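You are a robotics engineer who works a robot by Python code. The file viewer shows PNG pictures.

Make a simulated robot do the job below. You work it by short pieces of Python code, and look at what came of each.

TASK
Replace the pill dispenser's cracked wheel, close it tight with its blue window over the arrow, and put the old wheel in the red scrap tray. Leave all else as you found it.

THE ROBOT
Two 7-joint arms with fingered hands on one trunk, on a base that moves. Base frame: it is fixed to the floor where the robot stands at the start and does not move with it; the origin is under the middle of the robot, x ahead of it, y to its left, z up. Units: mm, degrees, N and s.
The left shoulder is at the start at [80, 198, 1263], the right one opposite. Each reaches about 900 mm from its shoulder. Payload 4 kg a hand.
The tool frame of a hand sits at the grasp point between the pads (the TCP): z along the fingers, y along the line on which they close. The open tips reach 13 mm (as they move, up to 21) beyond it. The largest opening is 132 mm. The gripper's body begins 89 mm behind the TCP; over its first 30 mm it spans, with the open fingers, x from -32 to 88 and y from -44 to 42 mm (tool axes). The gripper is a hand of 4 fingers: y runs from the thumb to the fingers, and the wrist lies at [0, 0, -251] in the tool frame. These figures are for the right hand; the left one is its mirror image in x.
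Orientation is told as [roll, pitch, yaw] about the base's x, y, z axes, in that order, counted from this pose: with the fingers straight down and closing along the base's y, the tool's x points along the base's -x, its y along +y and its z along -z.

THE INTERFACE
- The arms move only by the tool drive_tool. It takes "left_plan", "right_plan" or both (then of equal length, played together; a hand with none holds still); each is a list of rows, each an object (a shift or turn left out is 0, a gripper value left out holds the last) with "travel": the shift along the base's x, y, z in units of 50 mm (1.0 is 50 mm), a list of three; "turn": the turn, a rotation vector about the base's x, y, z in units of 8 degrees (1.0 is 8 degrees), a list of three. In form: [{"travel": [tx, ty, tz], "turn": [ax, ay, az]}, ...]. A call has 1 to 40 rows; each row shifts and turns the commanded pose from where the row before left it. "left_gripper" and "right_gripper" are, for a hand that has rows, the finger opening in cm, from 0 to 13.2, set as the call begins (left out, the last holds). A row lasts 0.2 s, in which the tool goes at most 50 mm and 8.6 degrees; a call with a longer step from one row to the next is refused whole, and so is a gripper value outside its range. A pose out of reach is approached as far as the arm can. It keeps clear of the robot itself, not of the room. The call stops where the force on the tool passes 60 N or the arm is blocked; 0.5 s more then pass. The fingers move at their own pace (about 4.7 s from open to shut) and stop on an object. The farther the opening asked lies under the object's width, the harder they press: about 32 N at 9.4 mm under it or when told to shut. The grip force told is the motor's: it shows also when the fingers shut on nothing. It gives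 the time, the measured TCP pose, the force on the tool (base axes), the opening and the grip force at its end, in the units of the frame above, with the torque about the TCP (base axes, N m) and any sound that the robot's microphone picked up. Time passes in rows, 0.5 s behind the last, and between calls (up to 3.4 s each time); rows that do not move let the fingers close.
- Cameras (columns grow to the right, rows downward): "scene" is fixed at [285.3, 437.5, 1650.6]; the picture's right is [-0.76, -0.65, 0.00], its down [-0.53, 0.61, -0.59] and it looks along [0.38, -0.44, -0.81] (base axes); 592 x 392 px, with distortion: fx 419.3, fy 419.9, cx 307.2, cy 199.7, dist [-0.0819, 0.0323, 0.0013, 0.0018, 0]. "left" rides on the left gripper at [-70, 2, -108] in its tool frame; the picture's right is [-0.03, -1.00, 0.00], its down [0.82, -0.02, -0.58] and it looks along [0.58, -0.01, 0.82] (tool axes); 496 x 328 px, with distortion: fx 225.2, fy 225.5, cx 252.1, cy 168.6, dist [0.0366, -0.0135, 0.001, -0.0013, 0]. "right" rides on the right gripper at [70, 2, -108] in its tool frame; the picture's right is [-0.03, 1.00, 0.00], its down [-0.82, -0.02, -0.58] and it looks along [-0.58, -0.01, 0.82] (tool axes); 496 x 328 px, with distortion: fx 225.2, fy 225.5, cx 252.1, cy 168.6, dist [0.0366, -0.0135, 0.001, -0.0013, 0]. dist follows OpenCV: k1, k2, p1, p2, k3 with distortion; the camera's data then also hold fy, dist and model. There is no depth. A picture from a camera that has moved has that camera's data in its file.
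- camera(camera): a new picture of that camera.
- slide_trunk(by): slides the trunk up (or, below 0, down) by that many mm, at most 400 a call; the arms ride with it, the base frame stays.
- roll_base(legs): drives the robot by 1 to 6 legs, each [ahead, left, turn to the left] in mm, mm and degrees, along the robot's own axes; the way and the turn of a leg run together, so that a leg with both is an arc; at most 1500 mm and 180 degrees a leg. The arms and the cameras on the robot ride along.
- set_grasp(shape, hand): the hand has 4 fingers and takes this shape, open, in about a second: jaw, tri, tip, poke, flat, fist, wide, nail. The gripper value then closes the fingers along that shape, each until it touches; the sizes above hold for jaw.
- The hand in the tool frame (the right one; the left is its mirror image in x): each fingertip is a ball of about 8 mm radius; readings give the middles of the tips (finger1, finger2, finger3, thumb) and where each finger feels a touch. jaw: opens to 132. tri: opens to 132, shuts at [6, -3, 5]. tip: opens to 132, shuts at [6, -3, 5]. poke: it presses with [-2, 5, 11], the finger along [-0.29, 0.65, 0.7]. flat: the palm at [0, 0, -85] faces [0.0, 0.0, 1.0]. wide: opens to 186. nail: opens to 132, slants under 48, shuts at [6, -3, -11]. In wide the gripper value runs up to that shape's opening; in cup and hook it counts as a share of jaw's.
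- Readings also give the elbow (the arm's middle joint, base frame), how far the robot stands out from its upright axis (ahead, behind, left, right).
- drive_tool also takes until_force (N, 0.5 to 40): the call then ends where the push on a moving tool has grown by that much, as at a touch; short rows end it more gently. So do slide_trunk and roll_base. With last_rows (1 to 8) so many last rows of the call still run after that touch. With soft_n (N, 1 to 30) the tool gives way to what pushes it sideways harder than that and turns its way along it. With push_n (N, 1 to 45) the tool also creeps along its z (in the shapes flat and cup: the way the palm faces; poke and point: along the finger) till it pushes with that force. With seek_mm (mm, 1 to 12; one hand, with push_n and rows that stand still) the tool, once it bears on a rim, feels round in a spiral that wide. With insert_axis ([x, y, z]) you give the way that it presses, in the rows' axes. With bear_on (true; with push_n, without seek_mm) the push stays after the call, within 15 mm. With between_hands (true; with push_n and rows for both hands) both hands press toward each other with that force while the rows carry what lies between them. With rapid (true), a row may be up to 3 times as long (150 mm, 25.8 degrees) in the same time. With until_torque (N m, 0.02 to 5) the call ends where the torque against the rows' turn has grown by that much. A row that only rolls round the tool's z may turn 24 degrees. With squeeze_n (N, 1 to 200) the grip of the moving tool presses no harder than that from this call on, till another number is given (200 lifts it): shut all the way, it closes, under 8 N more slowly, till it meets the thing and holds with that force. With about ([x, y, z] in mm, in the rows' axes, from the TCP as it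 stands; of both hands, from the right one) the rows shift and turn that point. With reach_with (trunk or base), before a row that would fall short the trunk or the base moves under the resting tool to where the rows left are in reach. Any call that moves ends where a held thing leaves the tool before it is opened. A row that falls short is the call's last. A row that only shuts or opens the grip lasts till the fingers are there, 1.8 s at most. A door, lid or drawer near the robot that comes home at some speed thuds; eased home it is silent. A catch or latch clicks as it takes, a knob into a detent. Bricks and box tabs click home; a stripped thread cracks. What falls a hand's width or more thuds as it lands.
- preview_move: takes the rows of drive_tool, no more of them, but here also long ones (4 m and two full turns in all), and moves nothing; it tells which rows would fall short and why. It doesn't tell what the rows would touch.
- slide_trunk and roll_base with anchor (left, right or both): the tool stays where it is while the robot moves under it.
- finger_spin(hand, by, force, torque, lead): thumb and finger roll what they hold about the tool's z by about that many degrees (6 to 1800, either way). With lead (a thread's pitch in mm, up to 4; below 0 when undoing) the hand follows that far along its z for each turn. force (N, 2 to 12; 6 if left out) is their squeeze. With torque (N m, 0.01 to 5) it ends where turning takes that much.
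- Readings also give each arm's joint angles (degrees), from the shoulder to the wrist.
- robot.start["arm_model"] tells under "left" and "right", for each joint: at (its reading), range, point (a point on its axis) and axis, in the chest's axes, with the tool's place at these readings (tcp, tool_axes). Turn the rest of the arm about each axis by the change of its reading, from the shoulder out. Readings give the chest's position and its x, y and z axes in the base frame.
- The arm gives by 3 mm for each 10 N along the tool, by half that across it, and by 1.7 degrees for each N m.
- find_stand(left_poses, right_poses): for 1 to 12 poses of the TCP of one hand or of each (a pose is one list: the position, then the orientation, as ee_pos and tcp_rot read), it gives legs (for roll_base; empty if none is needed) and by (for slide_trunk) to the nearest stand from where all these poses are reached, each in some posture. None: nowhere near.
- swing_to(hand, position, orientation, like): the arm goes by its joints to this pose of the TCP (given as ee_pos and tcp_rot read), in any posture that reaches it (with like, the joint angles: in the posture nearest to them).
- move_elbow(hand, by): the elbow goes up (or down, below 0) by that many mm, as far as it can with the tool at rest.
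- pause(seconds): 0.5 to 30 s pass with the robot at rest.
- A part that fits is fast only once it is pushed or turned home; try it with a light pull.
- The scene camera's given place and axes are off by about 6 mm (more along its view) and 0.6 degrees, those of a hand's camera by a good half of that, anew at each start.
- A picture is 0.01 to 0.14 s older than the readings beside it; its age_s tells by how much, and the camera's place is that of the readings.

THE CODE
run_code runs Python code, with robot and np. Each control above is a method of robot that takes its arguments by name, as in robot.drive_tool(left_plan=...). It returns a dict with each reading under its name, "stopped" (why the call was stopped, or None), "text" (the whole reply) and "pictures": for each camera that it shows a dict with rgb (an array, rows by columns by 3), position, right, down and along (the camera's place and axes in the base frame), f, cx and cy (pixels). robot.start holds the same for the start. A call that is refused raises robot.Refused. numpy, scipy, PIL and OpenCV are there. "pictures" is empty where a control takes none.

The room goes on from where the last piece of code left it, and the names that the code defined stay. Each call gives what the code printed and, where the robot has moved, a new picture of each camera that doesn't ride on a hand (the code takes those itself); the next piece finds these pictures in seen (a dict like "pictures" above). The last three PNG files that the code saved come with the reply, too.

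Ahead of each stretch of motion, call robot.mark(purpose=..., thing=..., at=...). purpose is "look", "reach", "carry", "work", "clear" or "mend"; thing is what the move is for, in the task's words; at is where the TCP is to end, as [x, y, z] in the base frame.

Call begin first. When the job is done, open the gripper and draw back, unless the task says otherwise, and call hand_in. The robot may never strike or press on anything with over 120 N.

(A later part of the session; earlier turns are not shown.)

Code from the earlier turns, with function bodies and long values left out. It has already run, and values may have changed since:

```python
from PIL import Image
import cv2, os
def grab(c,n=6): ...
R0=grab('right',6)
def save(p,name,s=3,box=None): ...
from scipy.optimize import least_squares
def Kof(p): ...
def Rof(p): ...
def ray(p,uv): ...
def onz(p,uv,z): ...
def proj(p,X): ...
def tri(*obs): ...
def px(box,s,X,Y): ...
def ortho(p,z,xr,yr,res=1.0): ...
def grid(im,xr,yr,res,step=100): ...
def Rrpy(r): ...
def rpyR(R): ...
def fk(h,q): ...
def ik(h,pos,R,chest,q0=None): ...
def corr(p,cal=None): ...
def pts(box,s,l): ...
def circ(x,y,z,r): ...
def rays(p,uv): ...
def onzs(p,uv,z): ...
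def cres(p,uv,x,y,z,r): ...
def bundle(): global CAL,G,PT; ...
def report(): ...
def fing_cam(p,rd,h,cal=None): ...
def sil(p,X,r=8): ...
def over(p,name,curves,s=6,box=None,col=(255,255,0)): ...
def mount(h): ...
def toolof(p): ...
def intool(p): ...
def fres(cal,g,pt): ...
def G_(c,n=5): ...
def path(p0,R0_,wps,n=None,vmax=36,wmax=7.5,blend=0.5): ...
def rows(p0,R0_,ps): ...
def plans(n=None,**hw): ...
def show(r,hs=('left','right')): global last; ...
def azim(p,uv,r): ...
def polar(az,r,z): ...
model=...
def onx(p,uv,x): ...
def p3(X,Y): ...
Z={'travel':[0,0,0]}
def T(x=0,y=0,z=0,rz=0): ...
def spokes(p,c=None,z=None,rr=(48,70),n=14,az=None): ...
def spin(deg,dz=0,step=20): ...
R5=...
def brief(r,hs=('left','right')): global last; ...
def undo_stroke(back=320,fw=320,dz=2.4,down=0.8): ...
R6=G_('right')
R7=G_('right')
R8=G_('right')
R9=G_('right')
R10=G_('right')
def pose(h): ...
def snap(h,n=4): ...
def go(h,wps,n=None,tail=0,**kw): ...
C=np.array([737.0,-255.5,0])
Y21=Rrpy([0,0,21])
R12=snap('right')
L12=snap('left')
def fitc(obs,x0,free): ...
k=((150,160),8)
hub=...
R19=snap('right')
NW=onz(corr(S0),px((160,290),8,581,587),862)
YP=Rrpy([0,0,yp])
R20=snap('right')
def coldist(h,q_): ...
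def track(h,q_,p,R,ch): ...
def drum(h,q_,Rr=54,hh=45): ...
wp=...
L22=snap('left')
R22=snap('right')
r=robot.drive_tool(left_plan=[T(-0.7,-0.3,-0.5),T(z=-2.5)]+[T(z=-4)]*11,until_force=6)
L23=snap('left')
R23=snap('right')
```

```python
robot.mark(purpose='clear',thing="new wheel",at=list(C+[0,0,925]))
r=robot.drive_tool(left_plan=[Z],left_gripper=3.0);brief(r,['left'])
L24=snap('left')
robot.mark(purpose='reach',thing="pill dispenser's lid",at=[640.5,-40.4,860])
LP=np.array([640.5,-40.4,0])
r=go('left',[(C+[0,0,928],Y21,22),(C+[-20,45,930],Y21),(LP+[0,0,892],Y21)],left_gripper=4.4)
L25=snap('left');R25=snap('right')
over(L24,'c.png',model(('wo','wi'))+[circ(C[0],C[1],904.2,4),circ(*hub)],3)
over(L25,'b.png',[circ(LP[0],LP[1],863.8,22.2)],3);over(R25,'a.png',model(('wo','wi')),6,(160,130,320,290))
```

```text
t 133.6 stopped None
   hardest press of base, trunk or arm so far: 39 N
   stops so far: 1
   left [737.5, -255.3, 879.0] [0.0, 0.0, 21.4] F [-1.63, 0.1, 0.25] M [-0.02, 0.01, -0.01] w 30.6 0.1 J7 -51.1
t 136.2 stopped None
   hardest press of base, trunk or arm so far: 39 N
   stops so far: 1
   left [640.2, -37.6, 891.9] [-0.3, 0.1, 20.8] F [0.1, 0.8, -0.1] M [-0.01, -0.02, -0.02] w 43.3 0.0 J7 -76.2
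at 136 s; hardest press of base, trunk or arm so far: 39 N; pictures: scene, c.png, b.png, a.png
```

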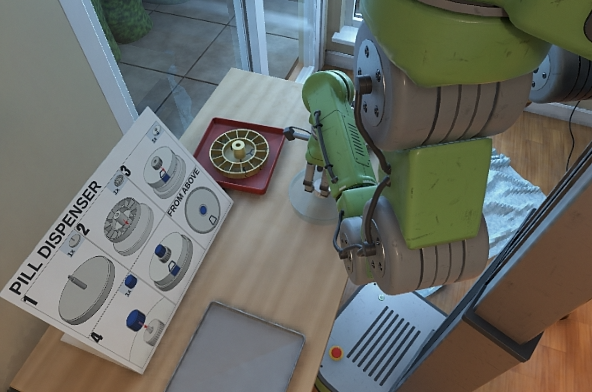

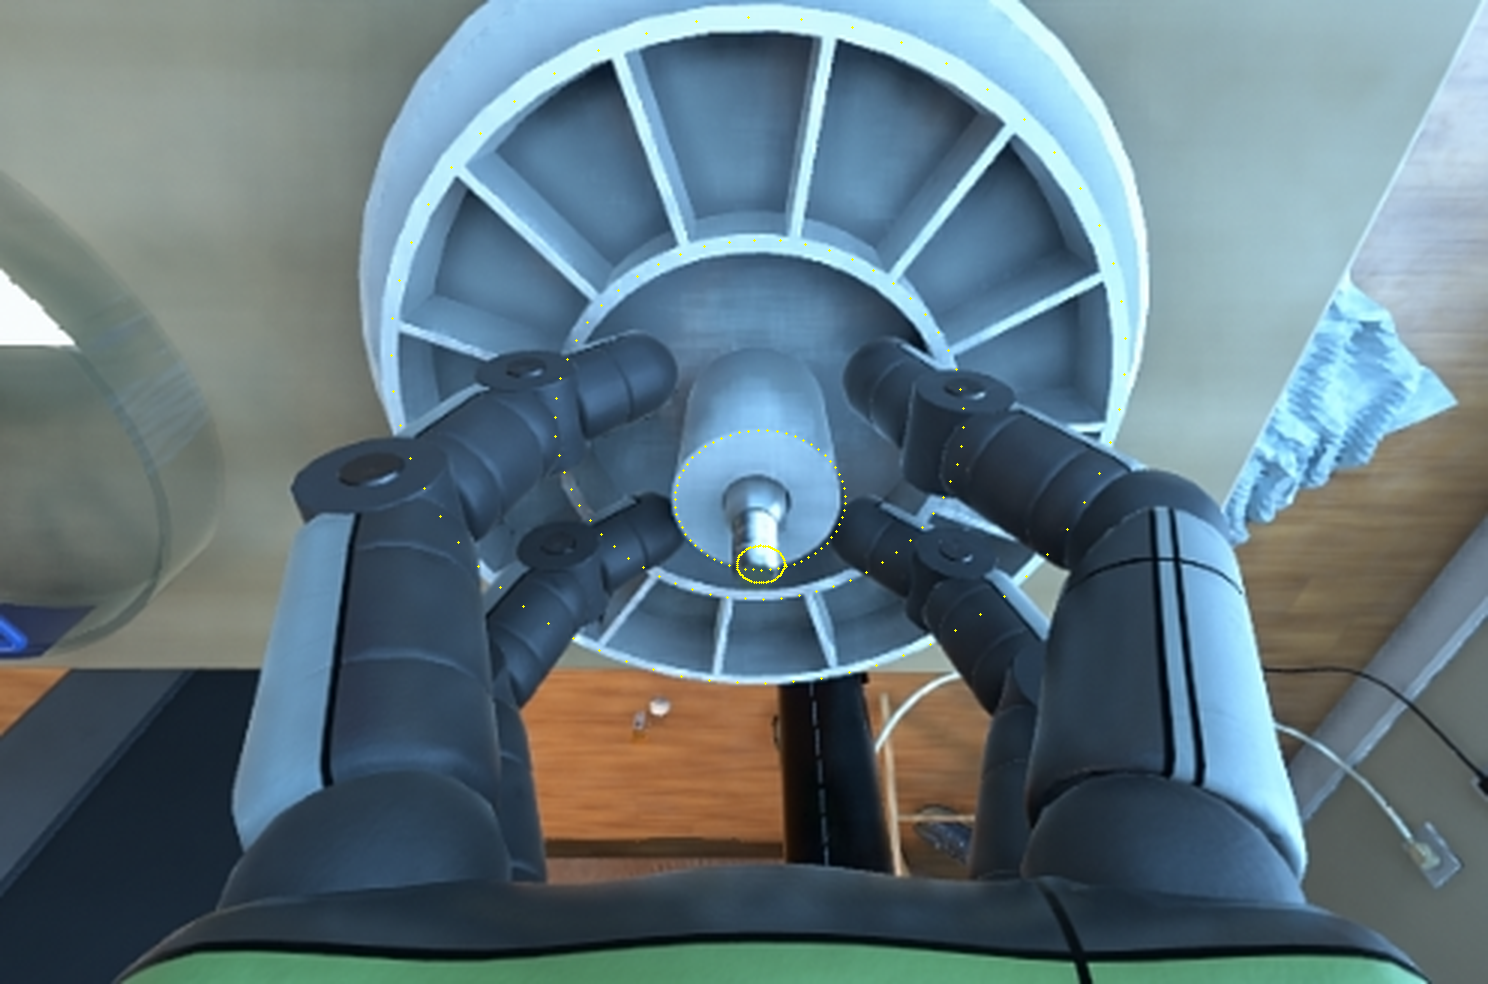

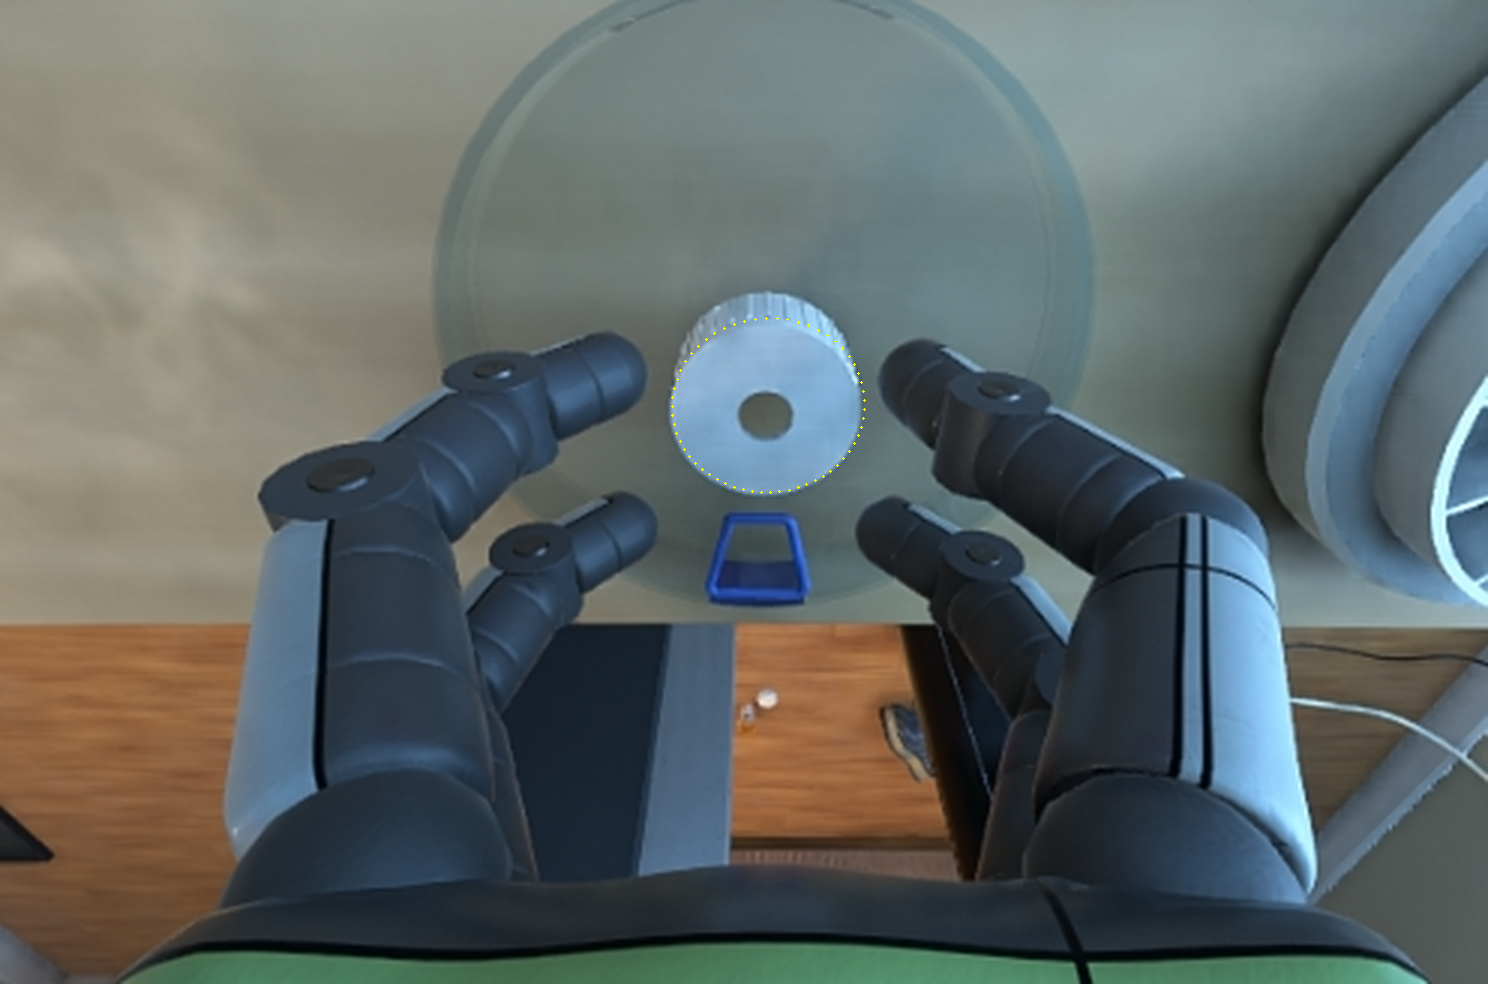

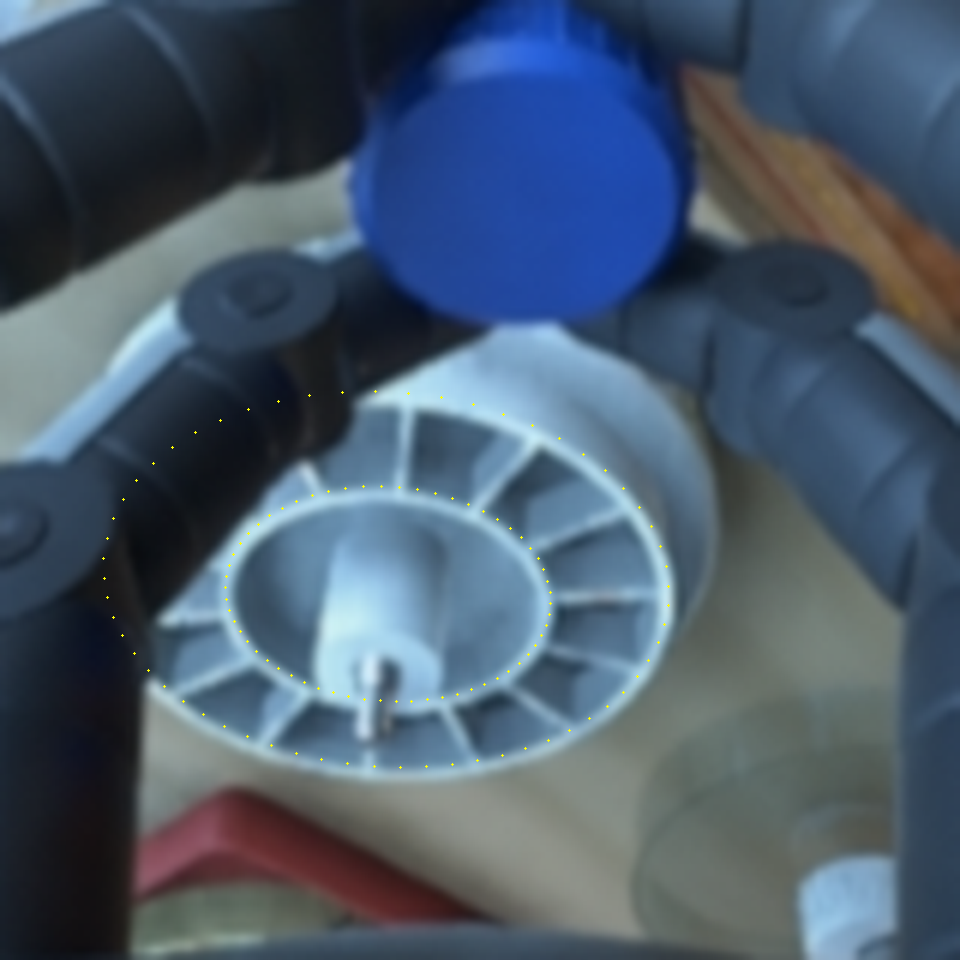

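```python
r=go('left',[(LP+[0,0,860.3],Y21,14)])
r=robot.drive_tool(left_plan=[Z],left_gripper=0,squeeze_n=16);brief(r,['left']);print(r['left_fingertips'],r.get('left_touch'))
if r.get('left_touch') and 20<r['left_width']<28:
    robot.mark(purpose='carry',thing="pill dispenser's lid",at=list(C+[0,0,889]))
    CL=np.array([736.6,-255.0,0])
    r=go('left',[(LP+[0,0,895],Y21,24),(LP+[32,-70,961],Y21),(CL+[0,0,961],Y21),(CL+[0,0,922],Y21,16)])
L26=snap('left');R26=snap('right');print(pose('left')[0])
over(L26,'b.png',model(('wo','wi')),3);over(R26,'a.png',model(('wo','wi')),6,(160,130,320,290))
```

```text
t 137.5 stopped None
   hardest press of base, trunk or arm so far: 39 N
   stops so far: 1
   left [641.1, -40.7, 861.0] [0.1, 0.0, 21.0] F [0.1, 0.2, 0.0] M [0.0, 0.01, 0.04] w 43.3 0.1 J7 -71.7
t 139.0 stopped None
   hardest press of base, trunk or arm so far: 39 N
   stops so far: 1
   left [641.2, -40.6, 861.1] [0.1, 0.0, 21.0] F [0.01, -0.18, 0.16] M [0.01, -0.01, -0.04] w 25.0 11.1 J7 -71.7
[[-18.9, 19.8, 5.9], [18.2, 19.9, 5.4], [17.2, -20.2, 5.3], [-18.9, -19.0, 4.8]] [[-15.4, 14.4, 5.5], [15.0, 15.6, 5.2], [15.0, -15.4, 4.8], [-14.8, -14.7, 4.8]]
t 142.4 stopped None
   hardest press of base, trunk or arm so far: 39 N
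   stops so far: 1
   left [737.8, -256.9, 921.2] [0.1, 0.0, 21.0] F [-0.4, 0.2, -0.5] M [-0.01, -0.01, 0.01] w 24.6 15.9 J7 -56.7
[ 736.9  -256.94  920.64]
at 142 s; hardest press of base, trunk or arm so far: 39 N; pictures: scene, b.png, a.png
```

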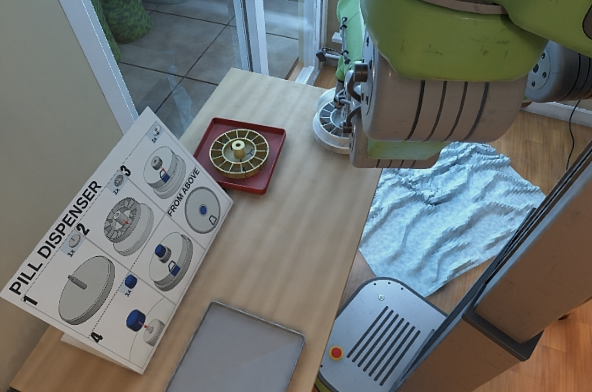

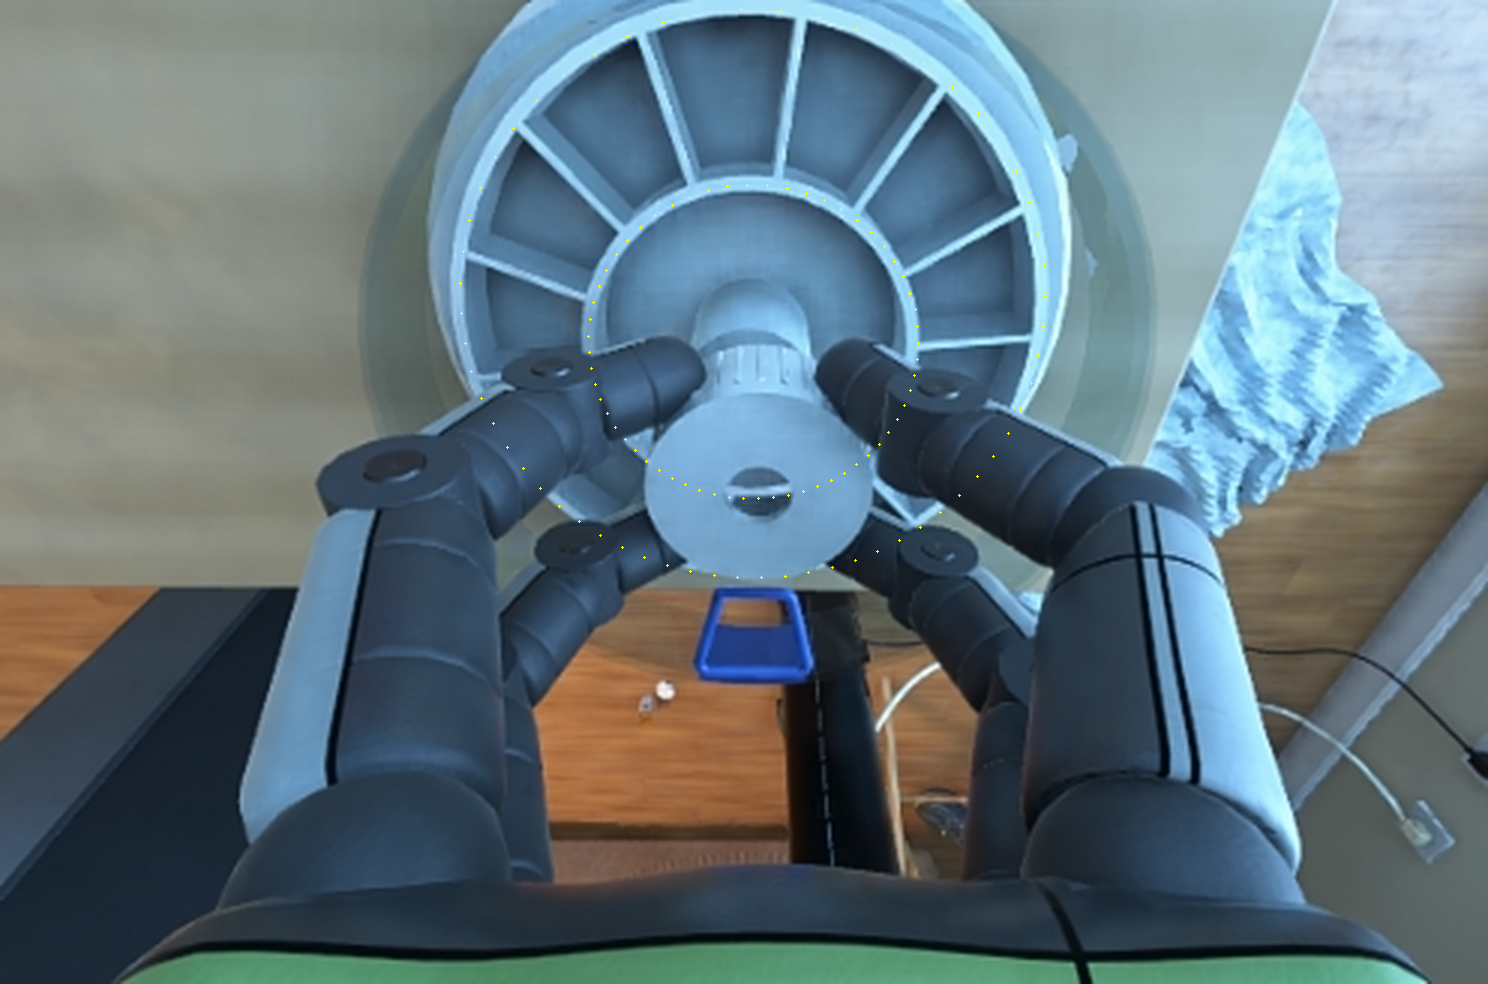

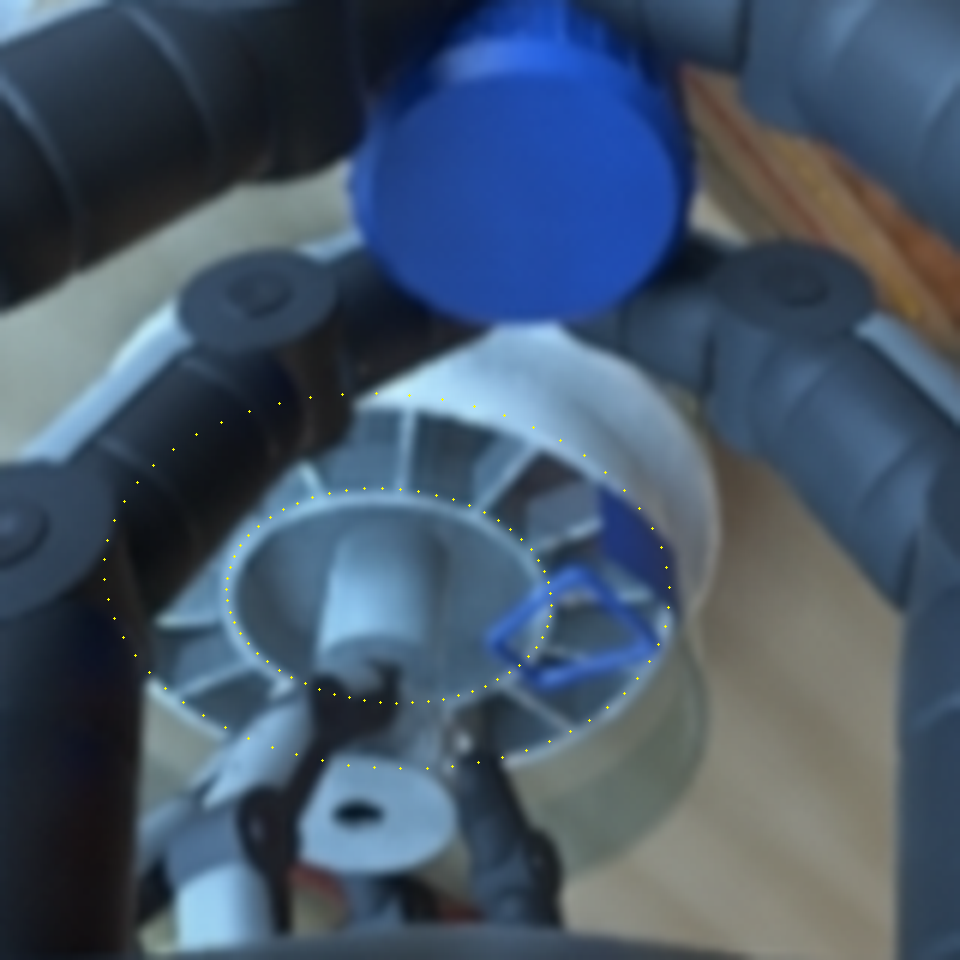

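```python
def ringpts(p,c,z,r,azs,mode='ridge',w=4,hw=1.6):
    q=corr(p);g=cv2.cvtColor(p['rgb'],cv2.COLOR_RGB2GRAY).astype(np.float32);out=[]
    rr=np.arange(r-w-3,r+w+3,0.1)
    from scipy.ndimage import gaussian_filter1d as gf
    for a_ in np.radians(azs):
        X=np.c_[c[0]+rr*np.cos(a_),c[1]+rr*np.sin(a_),np.full_like(rr,z)]
        uv=proj(q,X).astype(np.float32);I=cv2.remap(g,uv[None,:,0],uv[None,:,1],cv2.INTER_CUBIC)[0]
        d=gf(I,3,order=1);k=int(hw*10)
        s_=np.roll(d,k).clip(0)*(-np.roll(d,-k)).clip(0) if mode=='ridge' else np.abs(d)
        i=30+np.argmax(s_[30:-30]);out.append(uv[i])
    return np.array(out,float)
def fitr(obs,x0,free):
    x0=np.array(x0,float)
    def f(v):
        x=x0.copy();x[free]=v
        return np.concatenate([cres(corr(p),uv,x[0],x[1],x[2],r_) for p,uv,r_ in obs])
    s_=least_squares(f,x0[free],loss='soft_l1',f_scale=.4);x0[free]=s_.x;return x0,round(np.median(np.abs(s_.fun)),2)
def wheelc(p,azs=np.arange(-75,120,5)):
    return fitr([(p,ringpts(p,C,866,42.9,azs),42.9),(p,ringpts(p,C,866,74.2,azs),74.2)],[C[0],C[1],866],[0,1,2])
def knobc(p,z,azs=np.r_[-30:80:6,150:260:6]):
    return fitr([(p,ringpts(p,toolof(p)[0],z,22.2,azs,'edge',3),22.2)],[C[0],C[1],z],[0,1])
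print('L12',wheelc(L12),knobc(L12,892.7))
print('L26',wheelc(L26),knobc(L26,924.3))
print('hole L12',onz(corr(L12),p3(761,490),892.7),'hole L26',onz(corr(L26),p3(759,494),924.3))
for p,z,cs in [(L12,873,[(720,590),(791,590),(701,672),(806,673)]),(L26,904.6,[(719,594),(792,594),(700,676),(807,677)])]:
    W=onzs(corr(p),[p3(*x) for x in cs],z);d=W.mean(0)-(onz(corr(p),p3(761,490),892.7) if p is L12 else onz(corr(L26),p3(759,494),924.3));print(np.degrees(np.arctan2(d[1],d[0]))%360)
G['x'],G['y']=C[:2]
print('arrow',azim(R12,px(*k,789,280),90.5),azim(R19,px(*k,796,276),90.5),azim(R20,(679/2.5-.5,519/2.5-.5),90.5),'window',azim(R12,px(*k,655,312),82),azim(R12,px(*k,805,403),82))
```

```text
L12 (array([ 735.29, -254.63,  866.3 ]), 0.53) (array([ 736.55, -255.27,  892.7 ]), 0.24)
L26 (array([ 736.64, -254.92,  865.86]), 0.4) (array([ 735.17, -257.61,  924.3 ]), 0.36)
hole L12 [ 736.53 -255.1   892.7 ] hole L26 [ 735.45 -257.46  924.3 ]
201.1855617851688
201.2845125046386
arrow (200.0, 839.6) (200.0, 840.8) (201.3, 834.2) window (212.7, 852.4) (191.1, 851.4)
at 142 s; hardest press of base, trunk or arm so far: 39 N; pictures: none, as the robot has not moved
```

```python
r=robot.drive_tool(left_plan=[T(0.75,1.1,-3,-0.35)]*2+[T(z=-3.5)]*9,until_force=5);brief(r,['left']);print(pose('left')[0])
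L27=snap('left');R27=snap('right')
over(L27,'b.png',model(('wo','wi','kt')),3);over(R27,'a.png',model(('wo','kt')),6,(160,130,320,290))
```

```text
t 145.3 stopped stopped in row 11 (left hand): the force on the tool changed by as much as was asked; the commanded pose now lies on the row's line, as far along as the tool got
   hardest press of base, trunk or arm so far: 39 N
   stops so far: 1
   stopped in row 11 (left hand): the force on the tool changed by as much as was asked; the commanded pose now lies on the row's line, as far along as the tool got
   left [737.3, -254.5, 887.4] [0.0, 0.1, 20.5] F [0.1, -0.2, 0.9] M [0.0, -0.02, -0.02] w 24.5 16.0 J7 -53.4
[ 738.06 -255.17  887.79]
at 145 s; hardest press of base, trunk or arm so far: 39 N; pictures: scene, b.png, a.png
```

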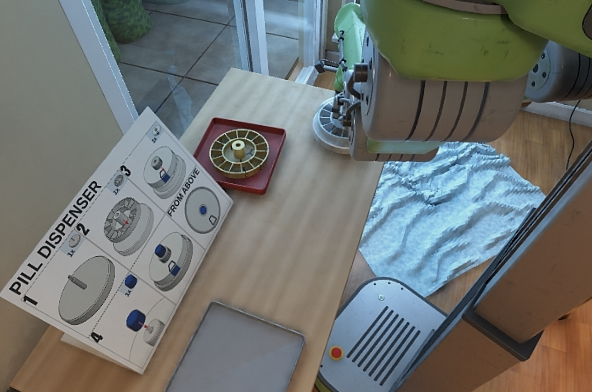

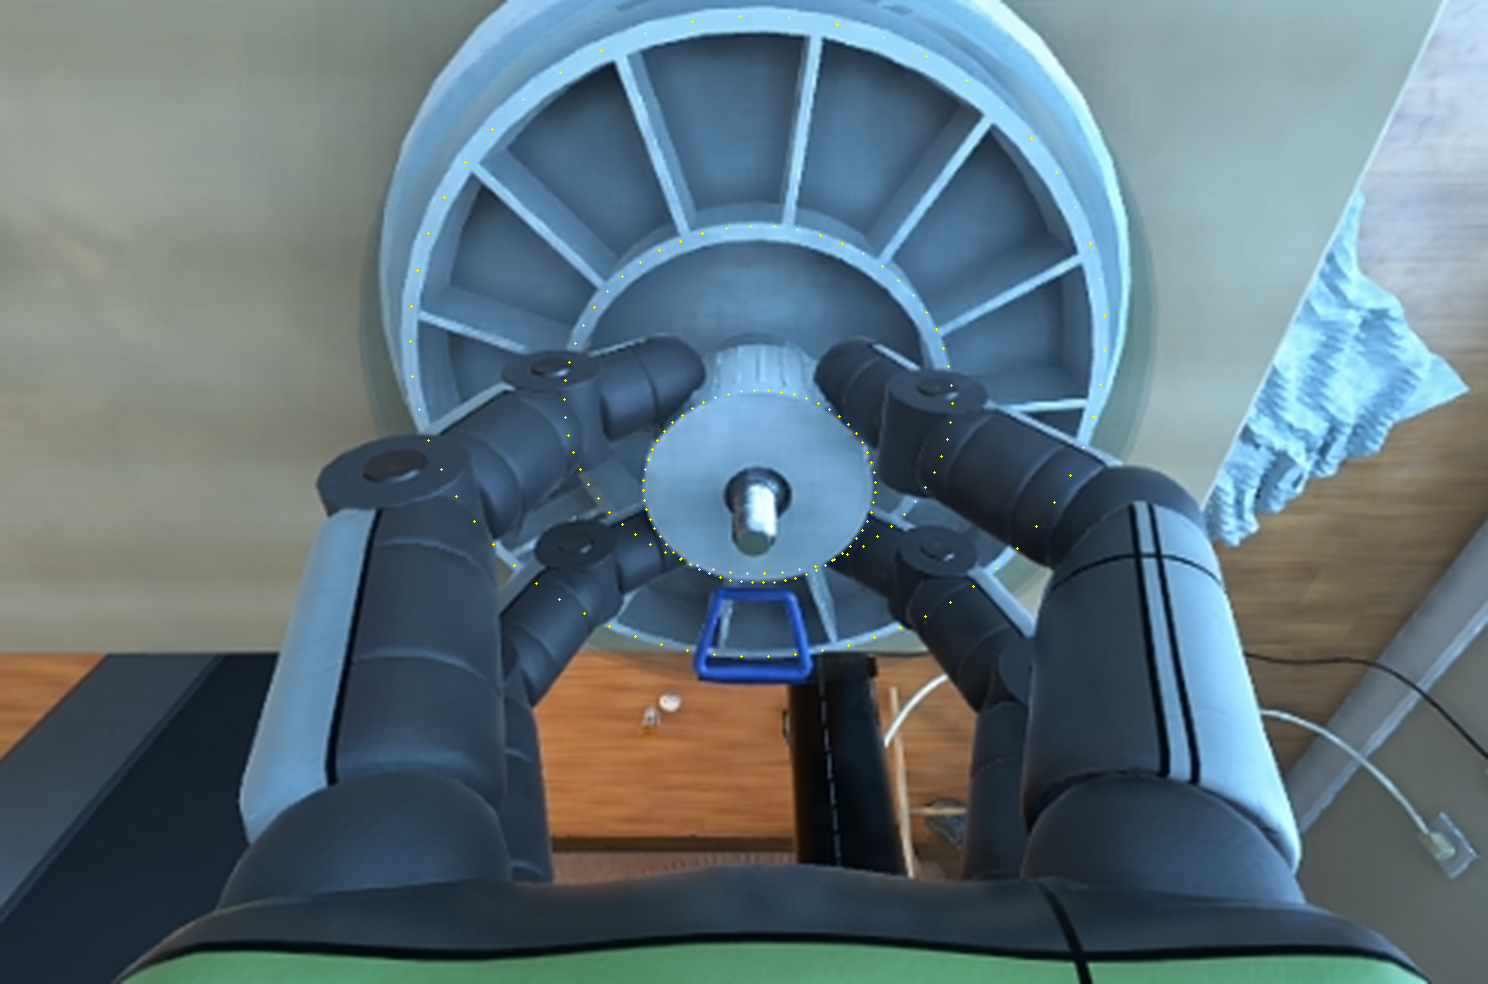

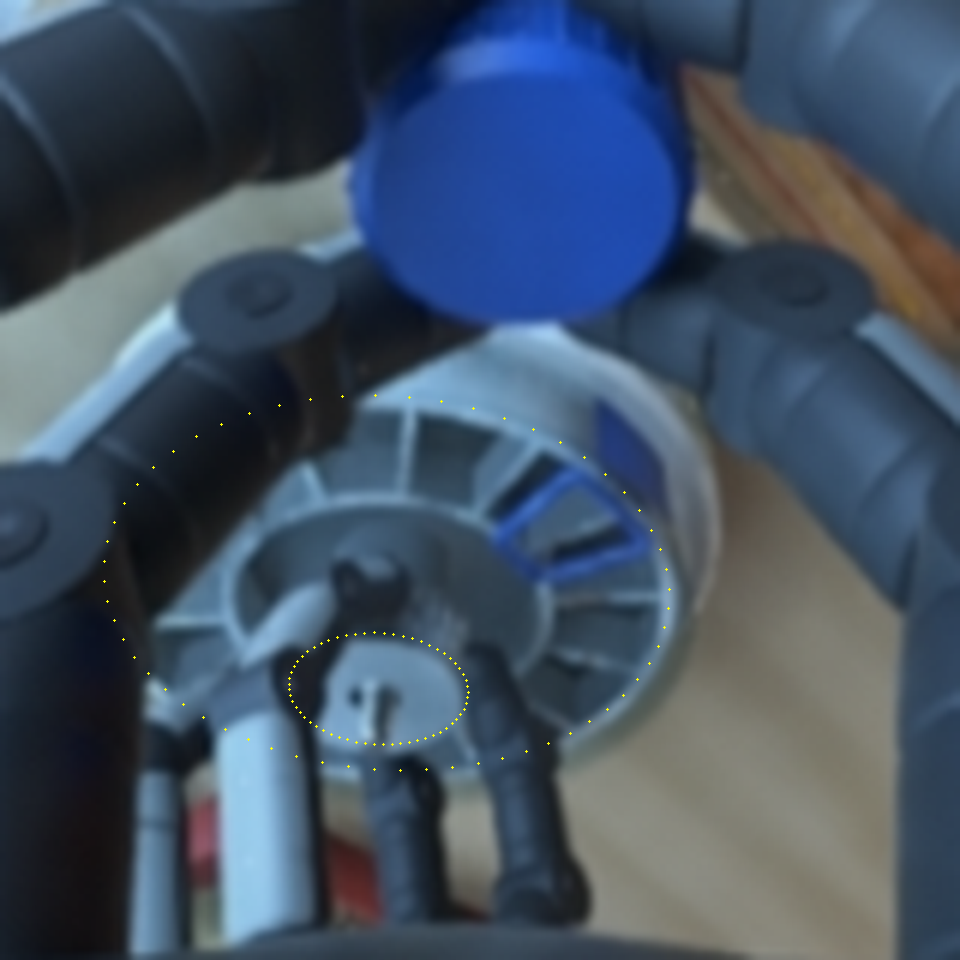

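```python
def unwrap(p,r,z0,z1,a0,a1,s=8):
    A=np.radians(np.arange(a0,a1,1/s/1.57));Zs=np.arange(z1,z0,-1/s)
    X=np.stack([C[0]+r*np.cos(A)[None]+0*Zs[:,None],C[1]+r*np.sin(A)[None]+0*Zs[:,None],Zs[:,None]+0*A[None]],-1)
    uv=proj(corr(p),X.reshape(-1,3)).reshape(len(Zs),len(A),2).astype(np.float32)
    im=cv2.remap(p['rgb'],uv[...,0],uv[...,1],cv2.INTER_CUBIC)
    c_=int((200.5-a0)*s*1.57);im[::6,c_-1:c_+1]=(255,255,0);return im
R27=snap('right',12)
Image.fromarray(np.vstack([unwrap(p,90,820,848,160,240) for p in (R0,R19,R20,R25,R27)])).save('a.png')
```

```text
at 145 s; hardest press of base, trunk or arm so far: 39 N; pictures: a.png
```

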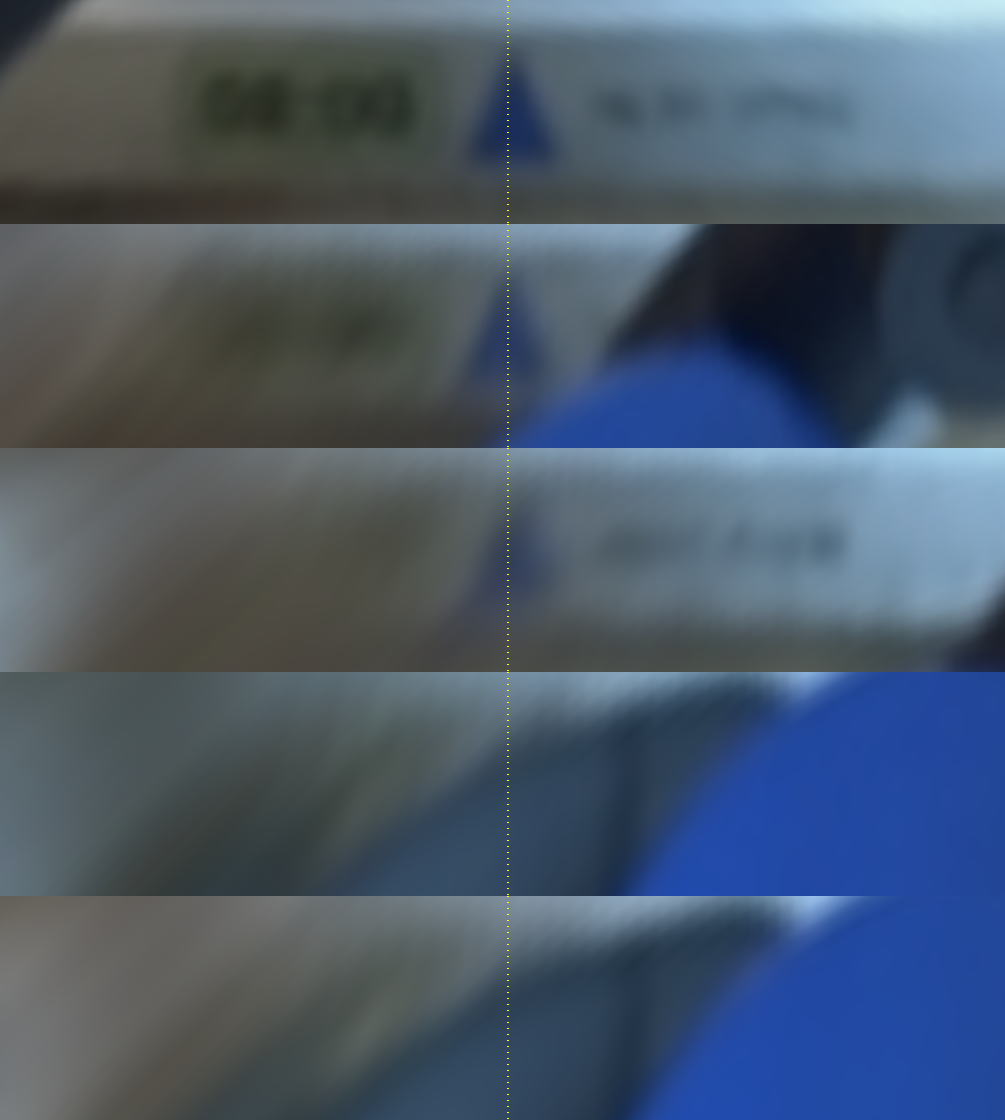

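```python
RL=Rrpy([-53,0,50]);Y200=Rrpy([0,0,200])
pl=plans(left=[(C+[0,0,928],Y21,20),(polar(140,85,935),Rrpy([-35,0,42]),22),(polar(140,72,905),RL,5)],right=[(polar(243,170,975),Rrpy([0,0,130])),(C+[0,0,945],Rrpy([0,0,195])),(C+[0,0,928],Y200,12)])
pv=robot.preview_move(**pl)['text'];print(len(pl['left_plan']),pv)
a_=pose('left')[0]+50*np.cumsum([x['travel'] for x in pl['left_plan']],0);b_=pose('right')[0]+50*np.cumsum([x['travel'] for x in pl['right_plan']],0)
print(np.c_[a_-C,b_-C].round(0))
```

```text
20 every row is in reach
left fingertips at the last pose, as now bent (base frame): [[687.0, -189.0, 888.0], [664.0, -217.0, 887.0], [681.0, -231.0, 918.0], [705.0, -203.0, 917.0]]
right fingertips at the last pose, as now bent (base frame): [[756.0, -258.0, 924.0], [722.0, -268.0, 925.0], [716.0, -253.0, 924.0], [751.0, -241.0, 925.0]]
[[   1.    0.  892. -101. -197.  992.]
 [   1.    0.  903.  -99. -193.  990.]
 [  -0.    0.  918.  -95. -186.  988.]
 [  -5.    4.  927.  -92. -180.  986.]
 [ -13.   11.  929.  -89. -174.  983.]
 [ -22.   19.  930.  -86. -168.  981.]
 [ -32.   27.  931.  -82. -161.  979.]
 [ -41.   34.  932.  -79. -155.  976.]
 [ -50.   42.  933.  -73. -144.  974.]
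 [ -59.   50.  934.  -65. -128.  970.]
 [ -64.   53.  933.  -56. -111.  967.]
 [ -63.   53.  930.  -48.  -94.  964.]
 [ -62.   52.  926.  -39.  -77.  960.]
 [ -61.   51.  923.  -31.  -60.  957.]
 [ -60.   50.  919.  -22.  -43.  954.]
 [ -59.   49.  916.  -13.  -26.  950.]
 [ -58.   48.  912.   -5.  -10.  946.]
 [ -56.   47.  909.   -1.   -1.  939.]
 [ -55.   47.  906.    0.   -0.  931.]
 [ -55.   46.  905.    0.   -0.  928.]]
at 145 s; hardest press of base, trunk or arm so far: 39 N; pictures: scene
```

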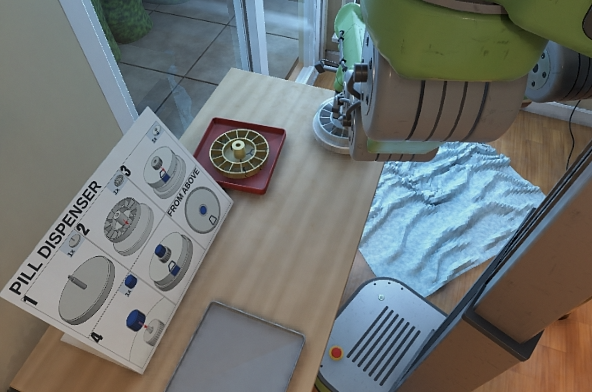

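```python
robot.mark(purpose='clear',thing="pill dispenser's lid",at=list(C+[0,0,924]))
r=robot.drive_tool(left_plan=[Z,Z,T(z=6),T(z=15),T(z=15)],left_gripper=4.2);brief(r,['left'])
L28=snap('left')
pl=plans(left=[(polar(140,85,935),Rrpy([-35,0,42]),22),(polar(140,71.5,901),RL,5)],right=[(polar(243,170,975),Rrpy([0,0,125])),(C+[0,0,945],Rrpy([0,0,195])),(C+[0,0,926],Y200,12)])
robot.mark(purpose='carry',thing="pill dispenser's blue nut",at=list(C+[0,0,914]))
r=robot.drive_tool(**pl,left_gripper=0.6);brief(r);print(r['left_joint angles'],r['right_joint angles'],pose('left')[0],pose('right')[0])
L29=snap('left');R29=snap('right')
over(L29,'b.png',[circ(C[0],C[1],904.2,4),circ(C[0],C[1],911,15.8),circ(C[0],C[1],934,15.8)],8,(265,70,425,190));over(R29,'a.png',model(('wo','wi')),3)
```

```text
t 147.6 stopped None
   hardest press of base, trunk or arm so far: 39 N
   stops so far: 1
   left [738.6, -253.3, 923.6] [0.1, 0.1, 20.4] F [1.0, -0.1, 0.1] M [0.03, 0.04, -0.03] w 43.6 0.1 J7 -57.9
t 151.9 stopped None
   hardest press of base, trunk or arm so far: 39 N
   stops so far: 1
   left [682.6, -208.3, 903.2] [-53.1, -0.2, 50.2] F [-0.3, -0.1, 0.8] M [-0.01, 0.02, -0.01] w 4.9 0.0 J7 19.5
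   right [738.3, -255.1, 926.6] [0.0, 0.1, -160.2] F [-0.7, -0.6, 0.2] M [0.01, 0.02, -0.03] w 8.8 17.8 J7 -155.7
[-59.6, -17.2, 11.2, 94.5, 142.9, 46.5, 19.5] [2.5, -28.5, 61.3, 67.5, 136.4, 124.4, -155.7] [ 682.5  -208.47  901.94] [ 738.8  -255.99  926.65]
at 152 s; hardest press of base, trunk or arm so far: 39 N; pictures: scene, b.png, a.png
```

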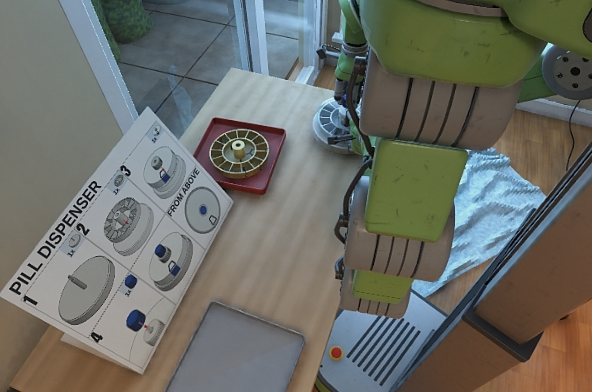

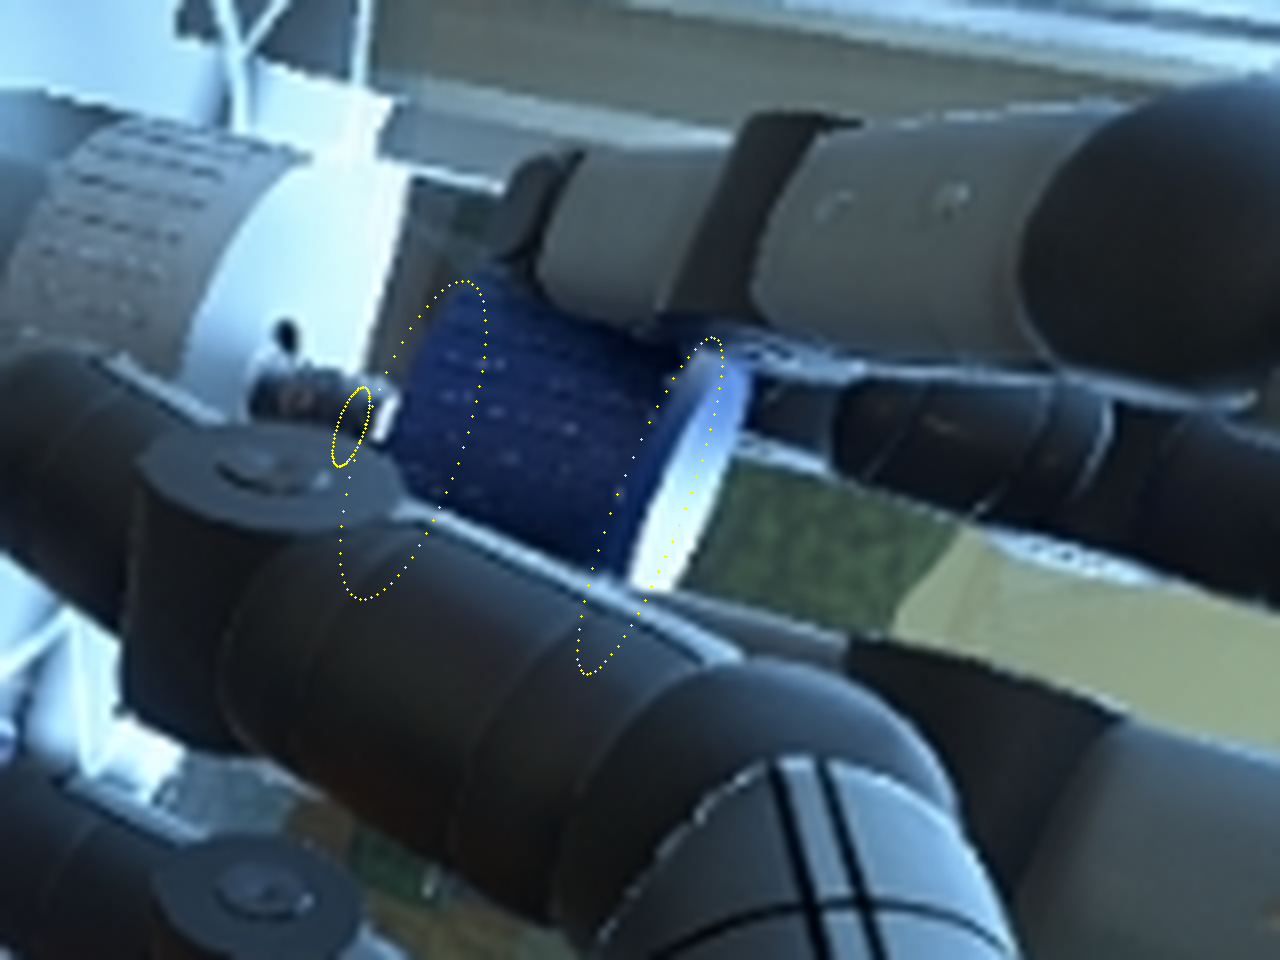

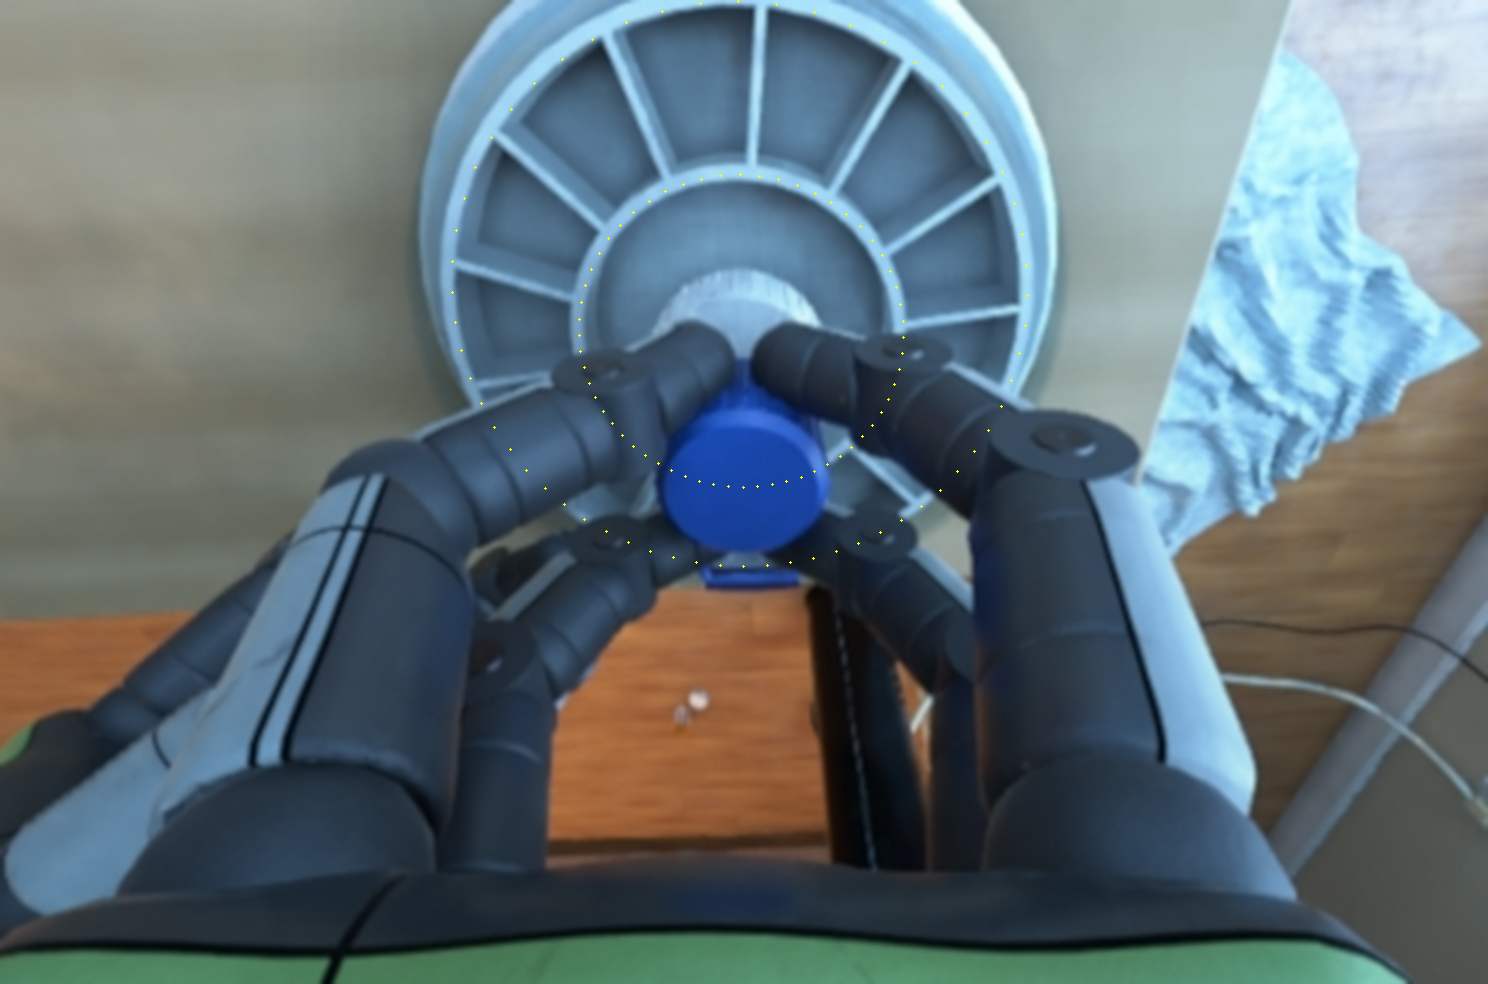

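```python
def bluepts(p,azs):
    q=corr(intool(p));f_=p['rgb'].astype(np.float32);g=f_[...,2]-1.3*f_[...,1];out=[]
    rr=np.arange(11,21,.1)
    from scipy.ndimage import gaussian_filter1d as gf
    for a_ in np.radians(azs):
        uv=proj(q,np.c_[rr*np.cos(a_),rr*np.sin(a_),np.full_like(rr,-7)]).astype(np.float32)
        d=gf(cv2.remap(g,uv[None,:,0],uv[None,:,1],cv2.INTER_CUBIC)[0],3,order=1);out.append(uv[np.argmin(d)])
    return np.array(out,float)
for n,p in [('R5',R5),('R6',R6),('R7',R7),('R8',R8),('R9',R9),('R10',R10),('R29',R29)]:
    t,R=toolof(p);w,e=wheelc(p,np.arange(-65,105,5))
    bb,e2=fitr([(p,ringpts(p,w,w[2]-24,90,np.r_[-62:-15:4,55:100:4],'edge',2.5),90)],[w[0],w[1],w[2]-24],[0,1])
    nn,e3=fitr([(intool(p),bluepts(p,np.arange(85,280,8)),15.8)],[0,0,-7],[0,1,2])
    print(n,'wheel',(w-t),e,'base',(bb-t)[:2],e2,'nut in tool',nn,e3,rpyR(R))
```

```text
R5 wheel [ -0.56  -0.4  -44.15] 0.37 base [-0.39 -0.35] 0.12 nut in tool [ 0.46  0.42 -5.95] 0.11 [   0.11   -0.23 -159.67]
R6 wheel [ -1.34   0.2  -44.36] 0.39 base [-1.1  0.2] 0.13 nut in tool [ 0.55 -0.27 -7.64] 0.21 [   0.19   -0.19 -159.88]
R7 wheel [ -0.41   0.04 -45.71] 0.45 base [-0.13  0.  ] 0.16 nut in tool [ 0.8  -0.05 -6.61] 0.26 [   0.15    0.09 -159.82]
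R8 wheel [ -0.44   0.06 -45.72] 0.35 base [-0.14  0.05] 0.16 nut in tool [ 0.66 -0.13 -6.56] 0.16 [   0.19    0.06 -159.83]
R9 wheel [ -0.52   0.33 -48.94] 0.42 base [-0.23  0.32] 0.12 nut in tool [ 0.59  0.43 -7.71] 0.16 [   0.11   -0.33 -160.24]
R10 wheel [ -0.79  -0.79 -68.31] 0.38 base [-0.58 -0.85] 0.15 nut in tool [ 0.87  0.46 -8.23] 0.22 [   0.08   -0.36 -160.23]
R29 wheel [ -1.39   1.22 -59.34] 0.36 base [-1.79  1.11] 0.19 nut in tool [ 1.15  0.46 -8.25] 0.14 [   0.05    0.17 -160.22]
at 152 s; hardest press of base, trunk or arm so far: 39 N; pictures: none, as the robot has not moved
```

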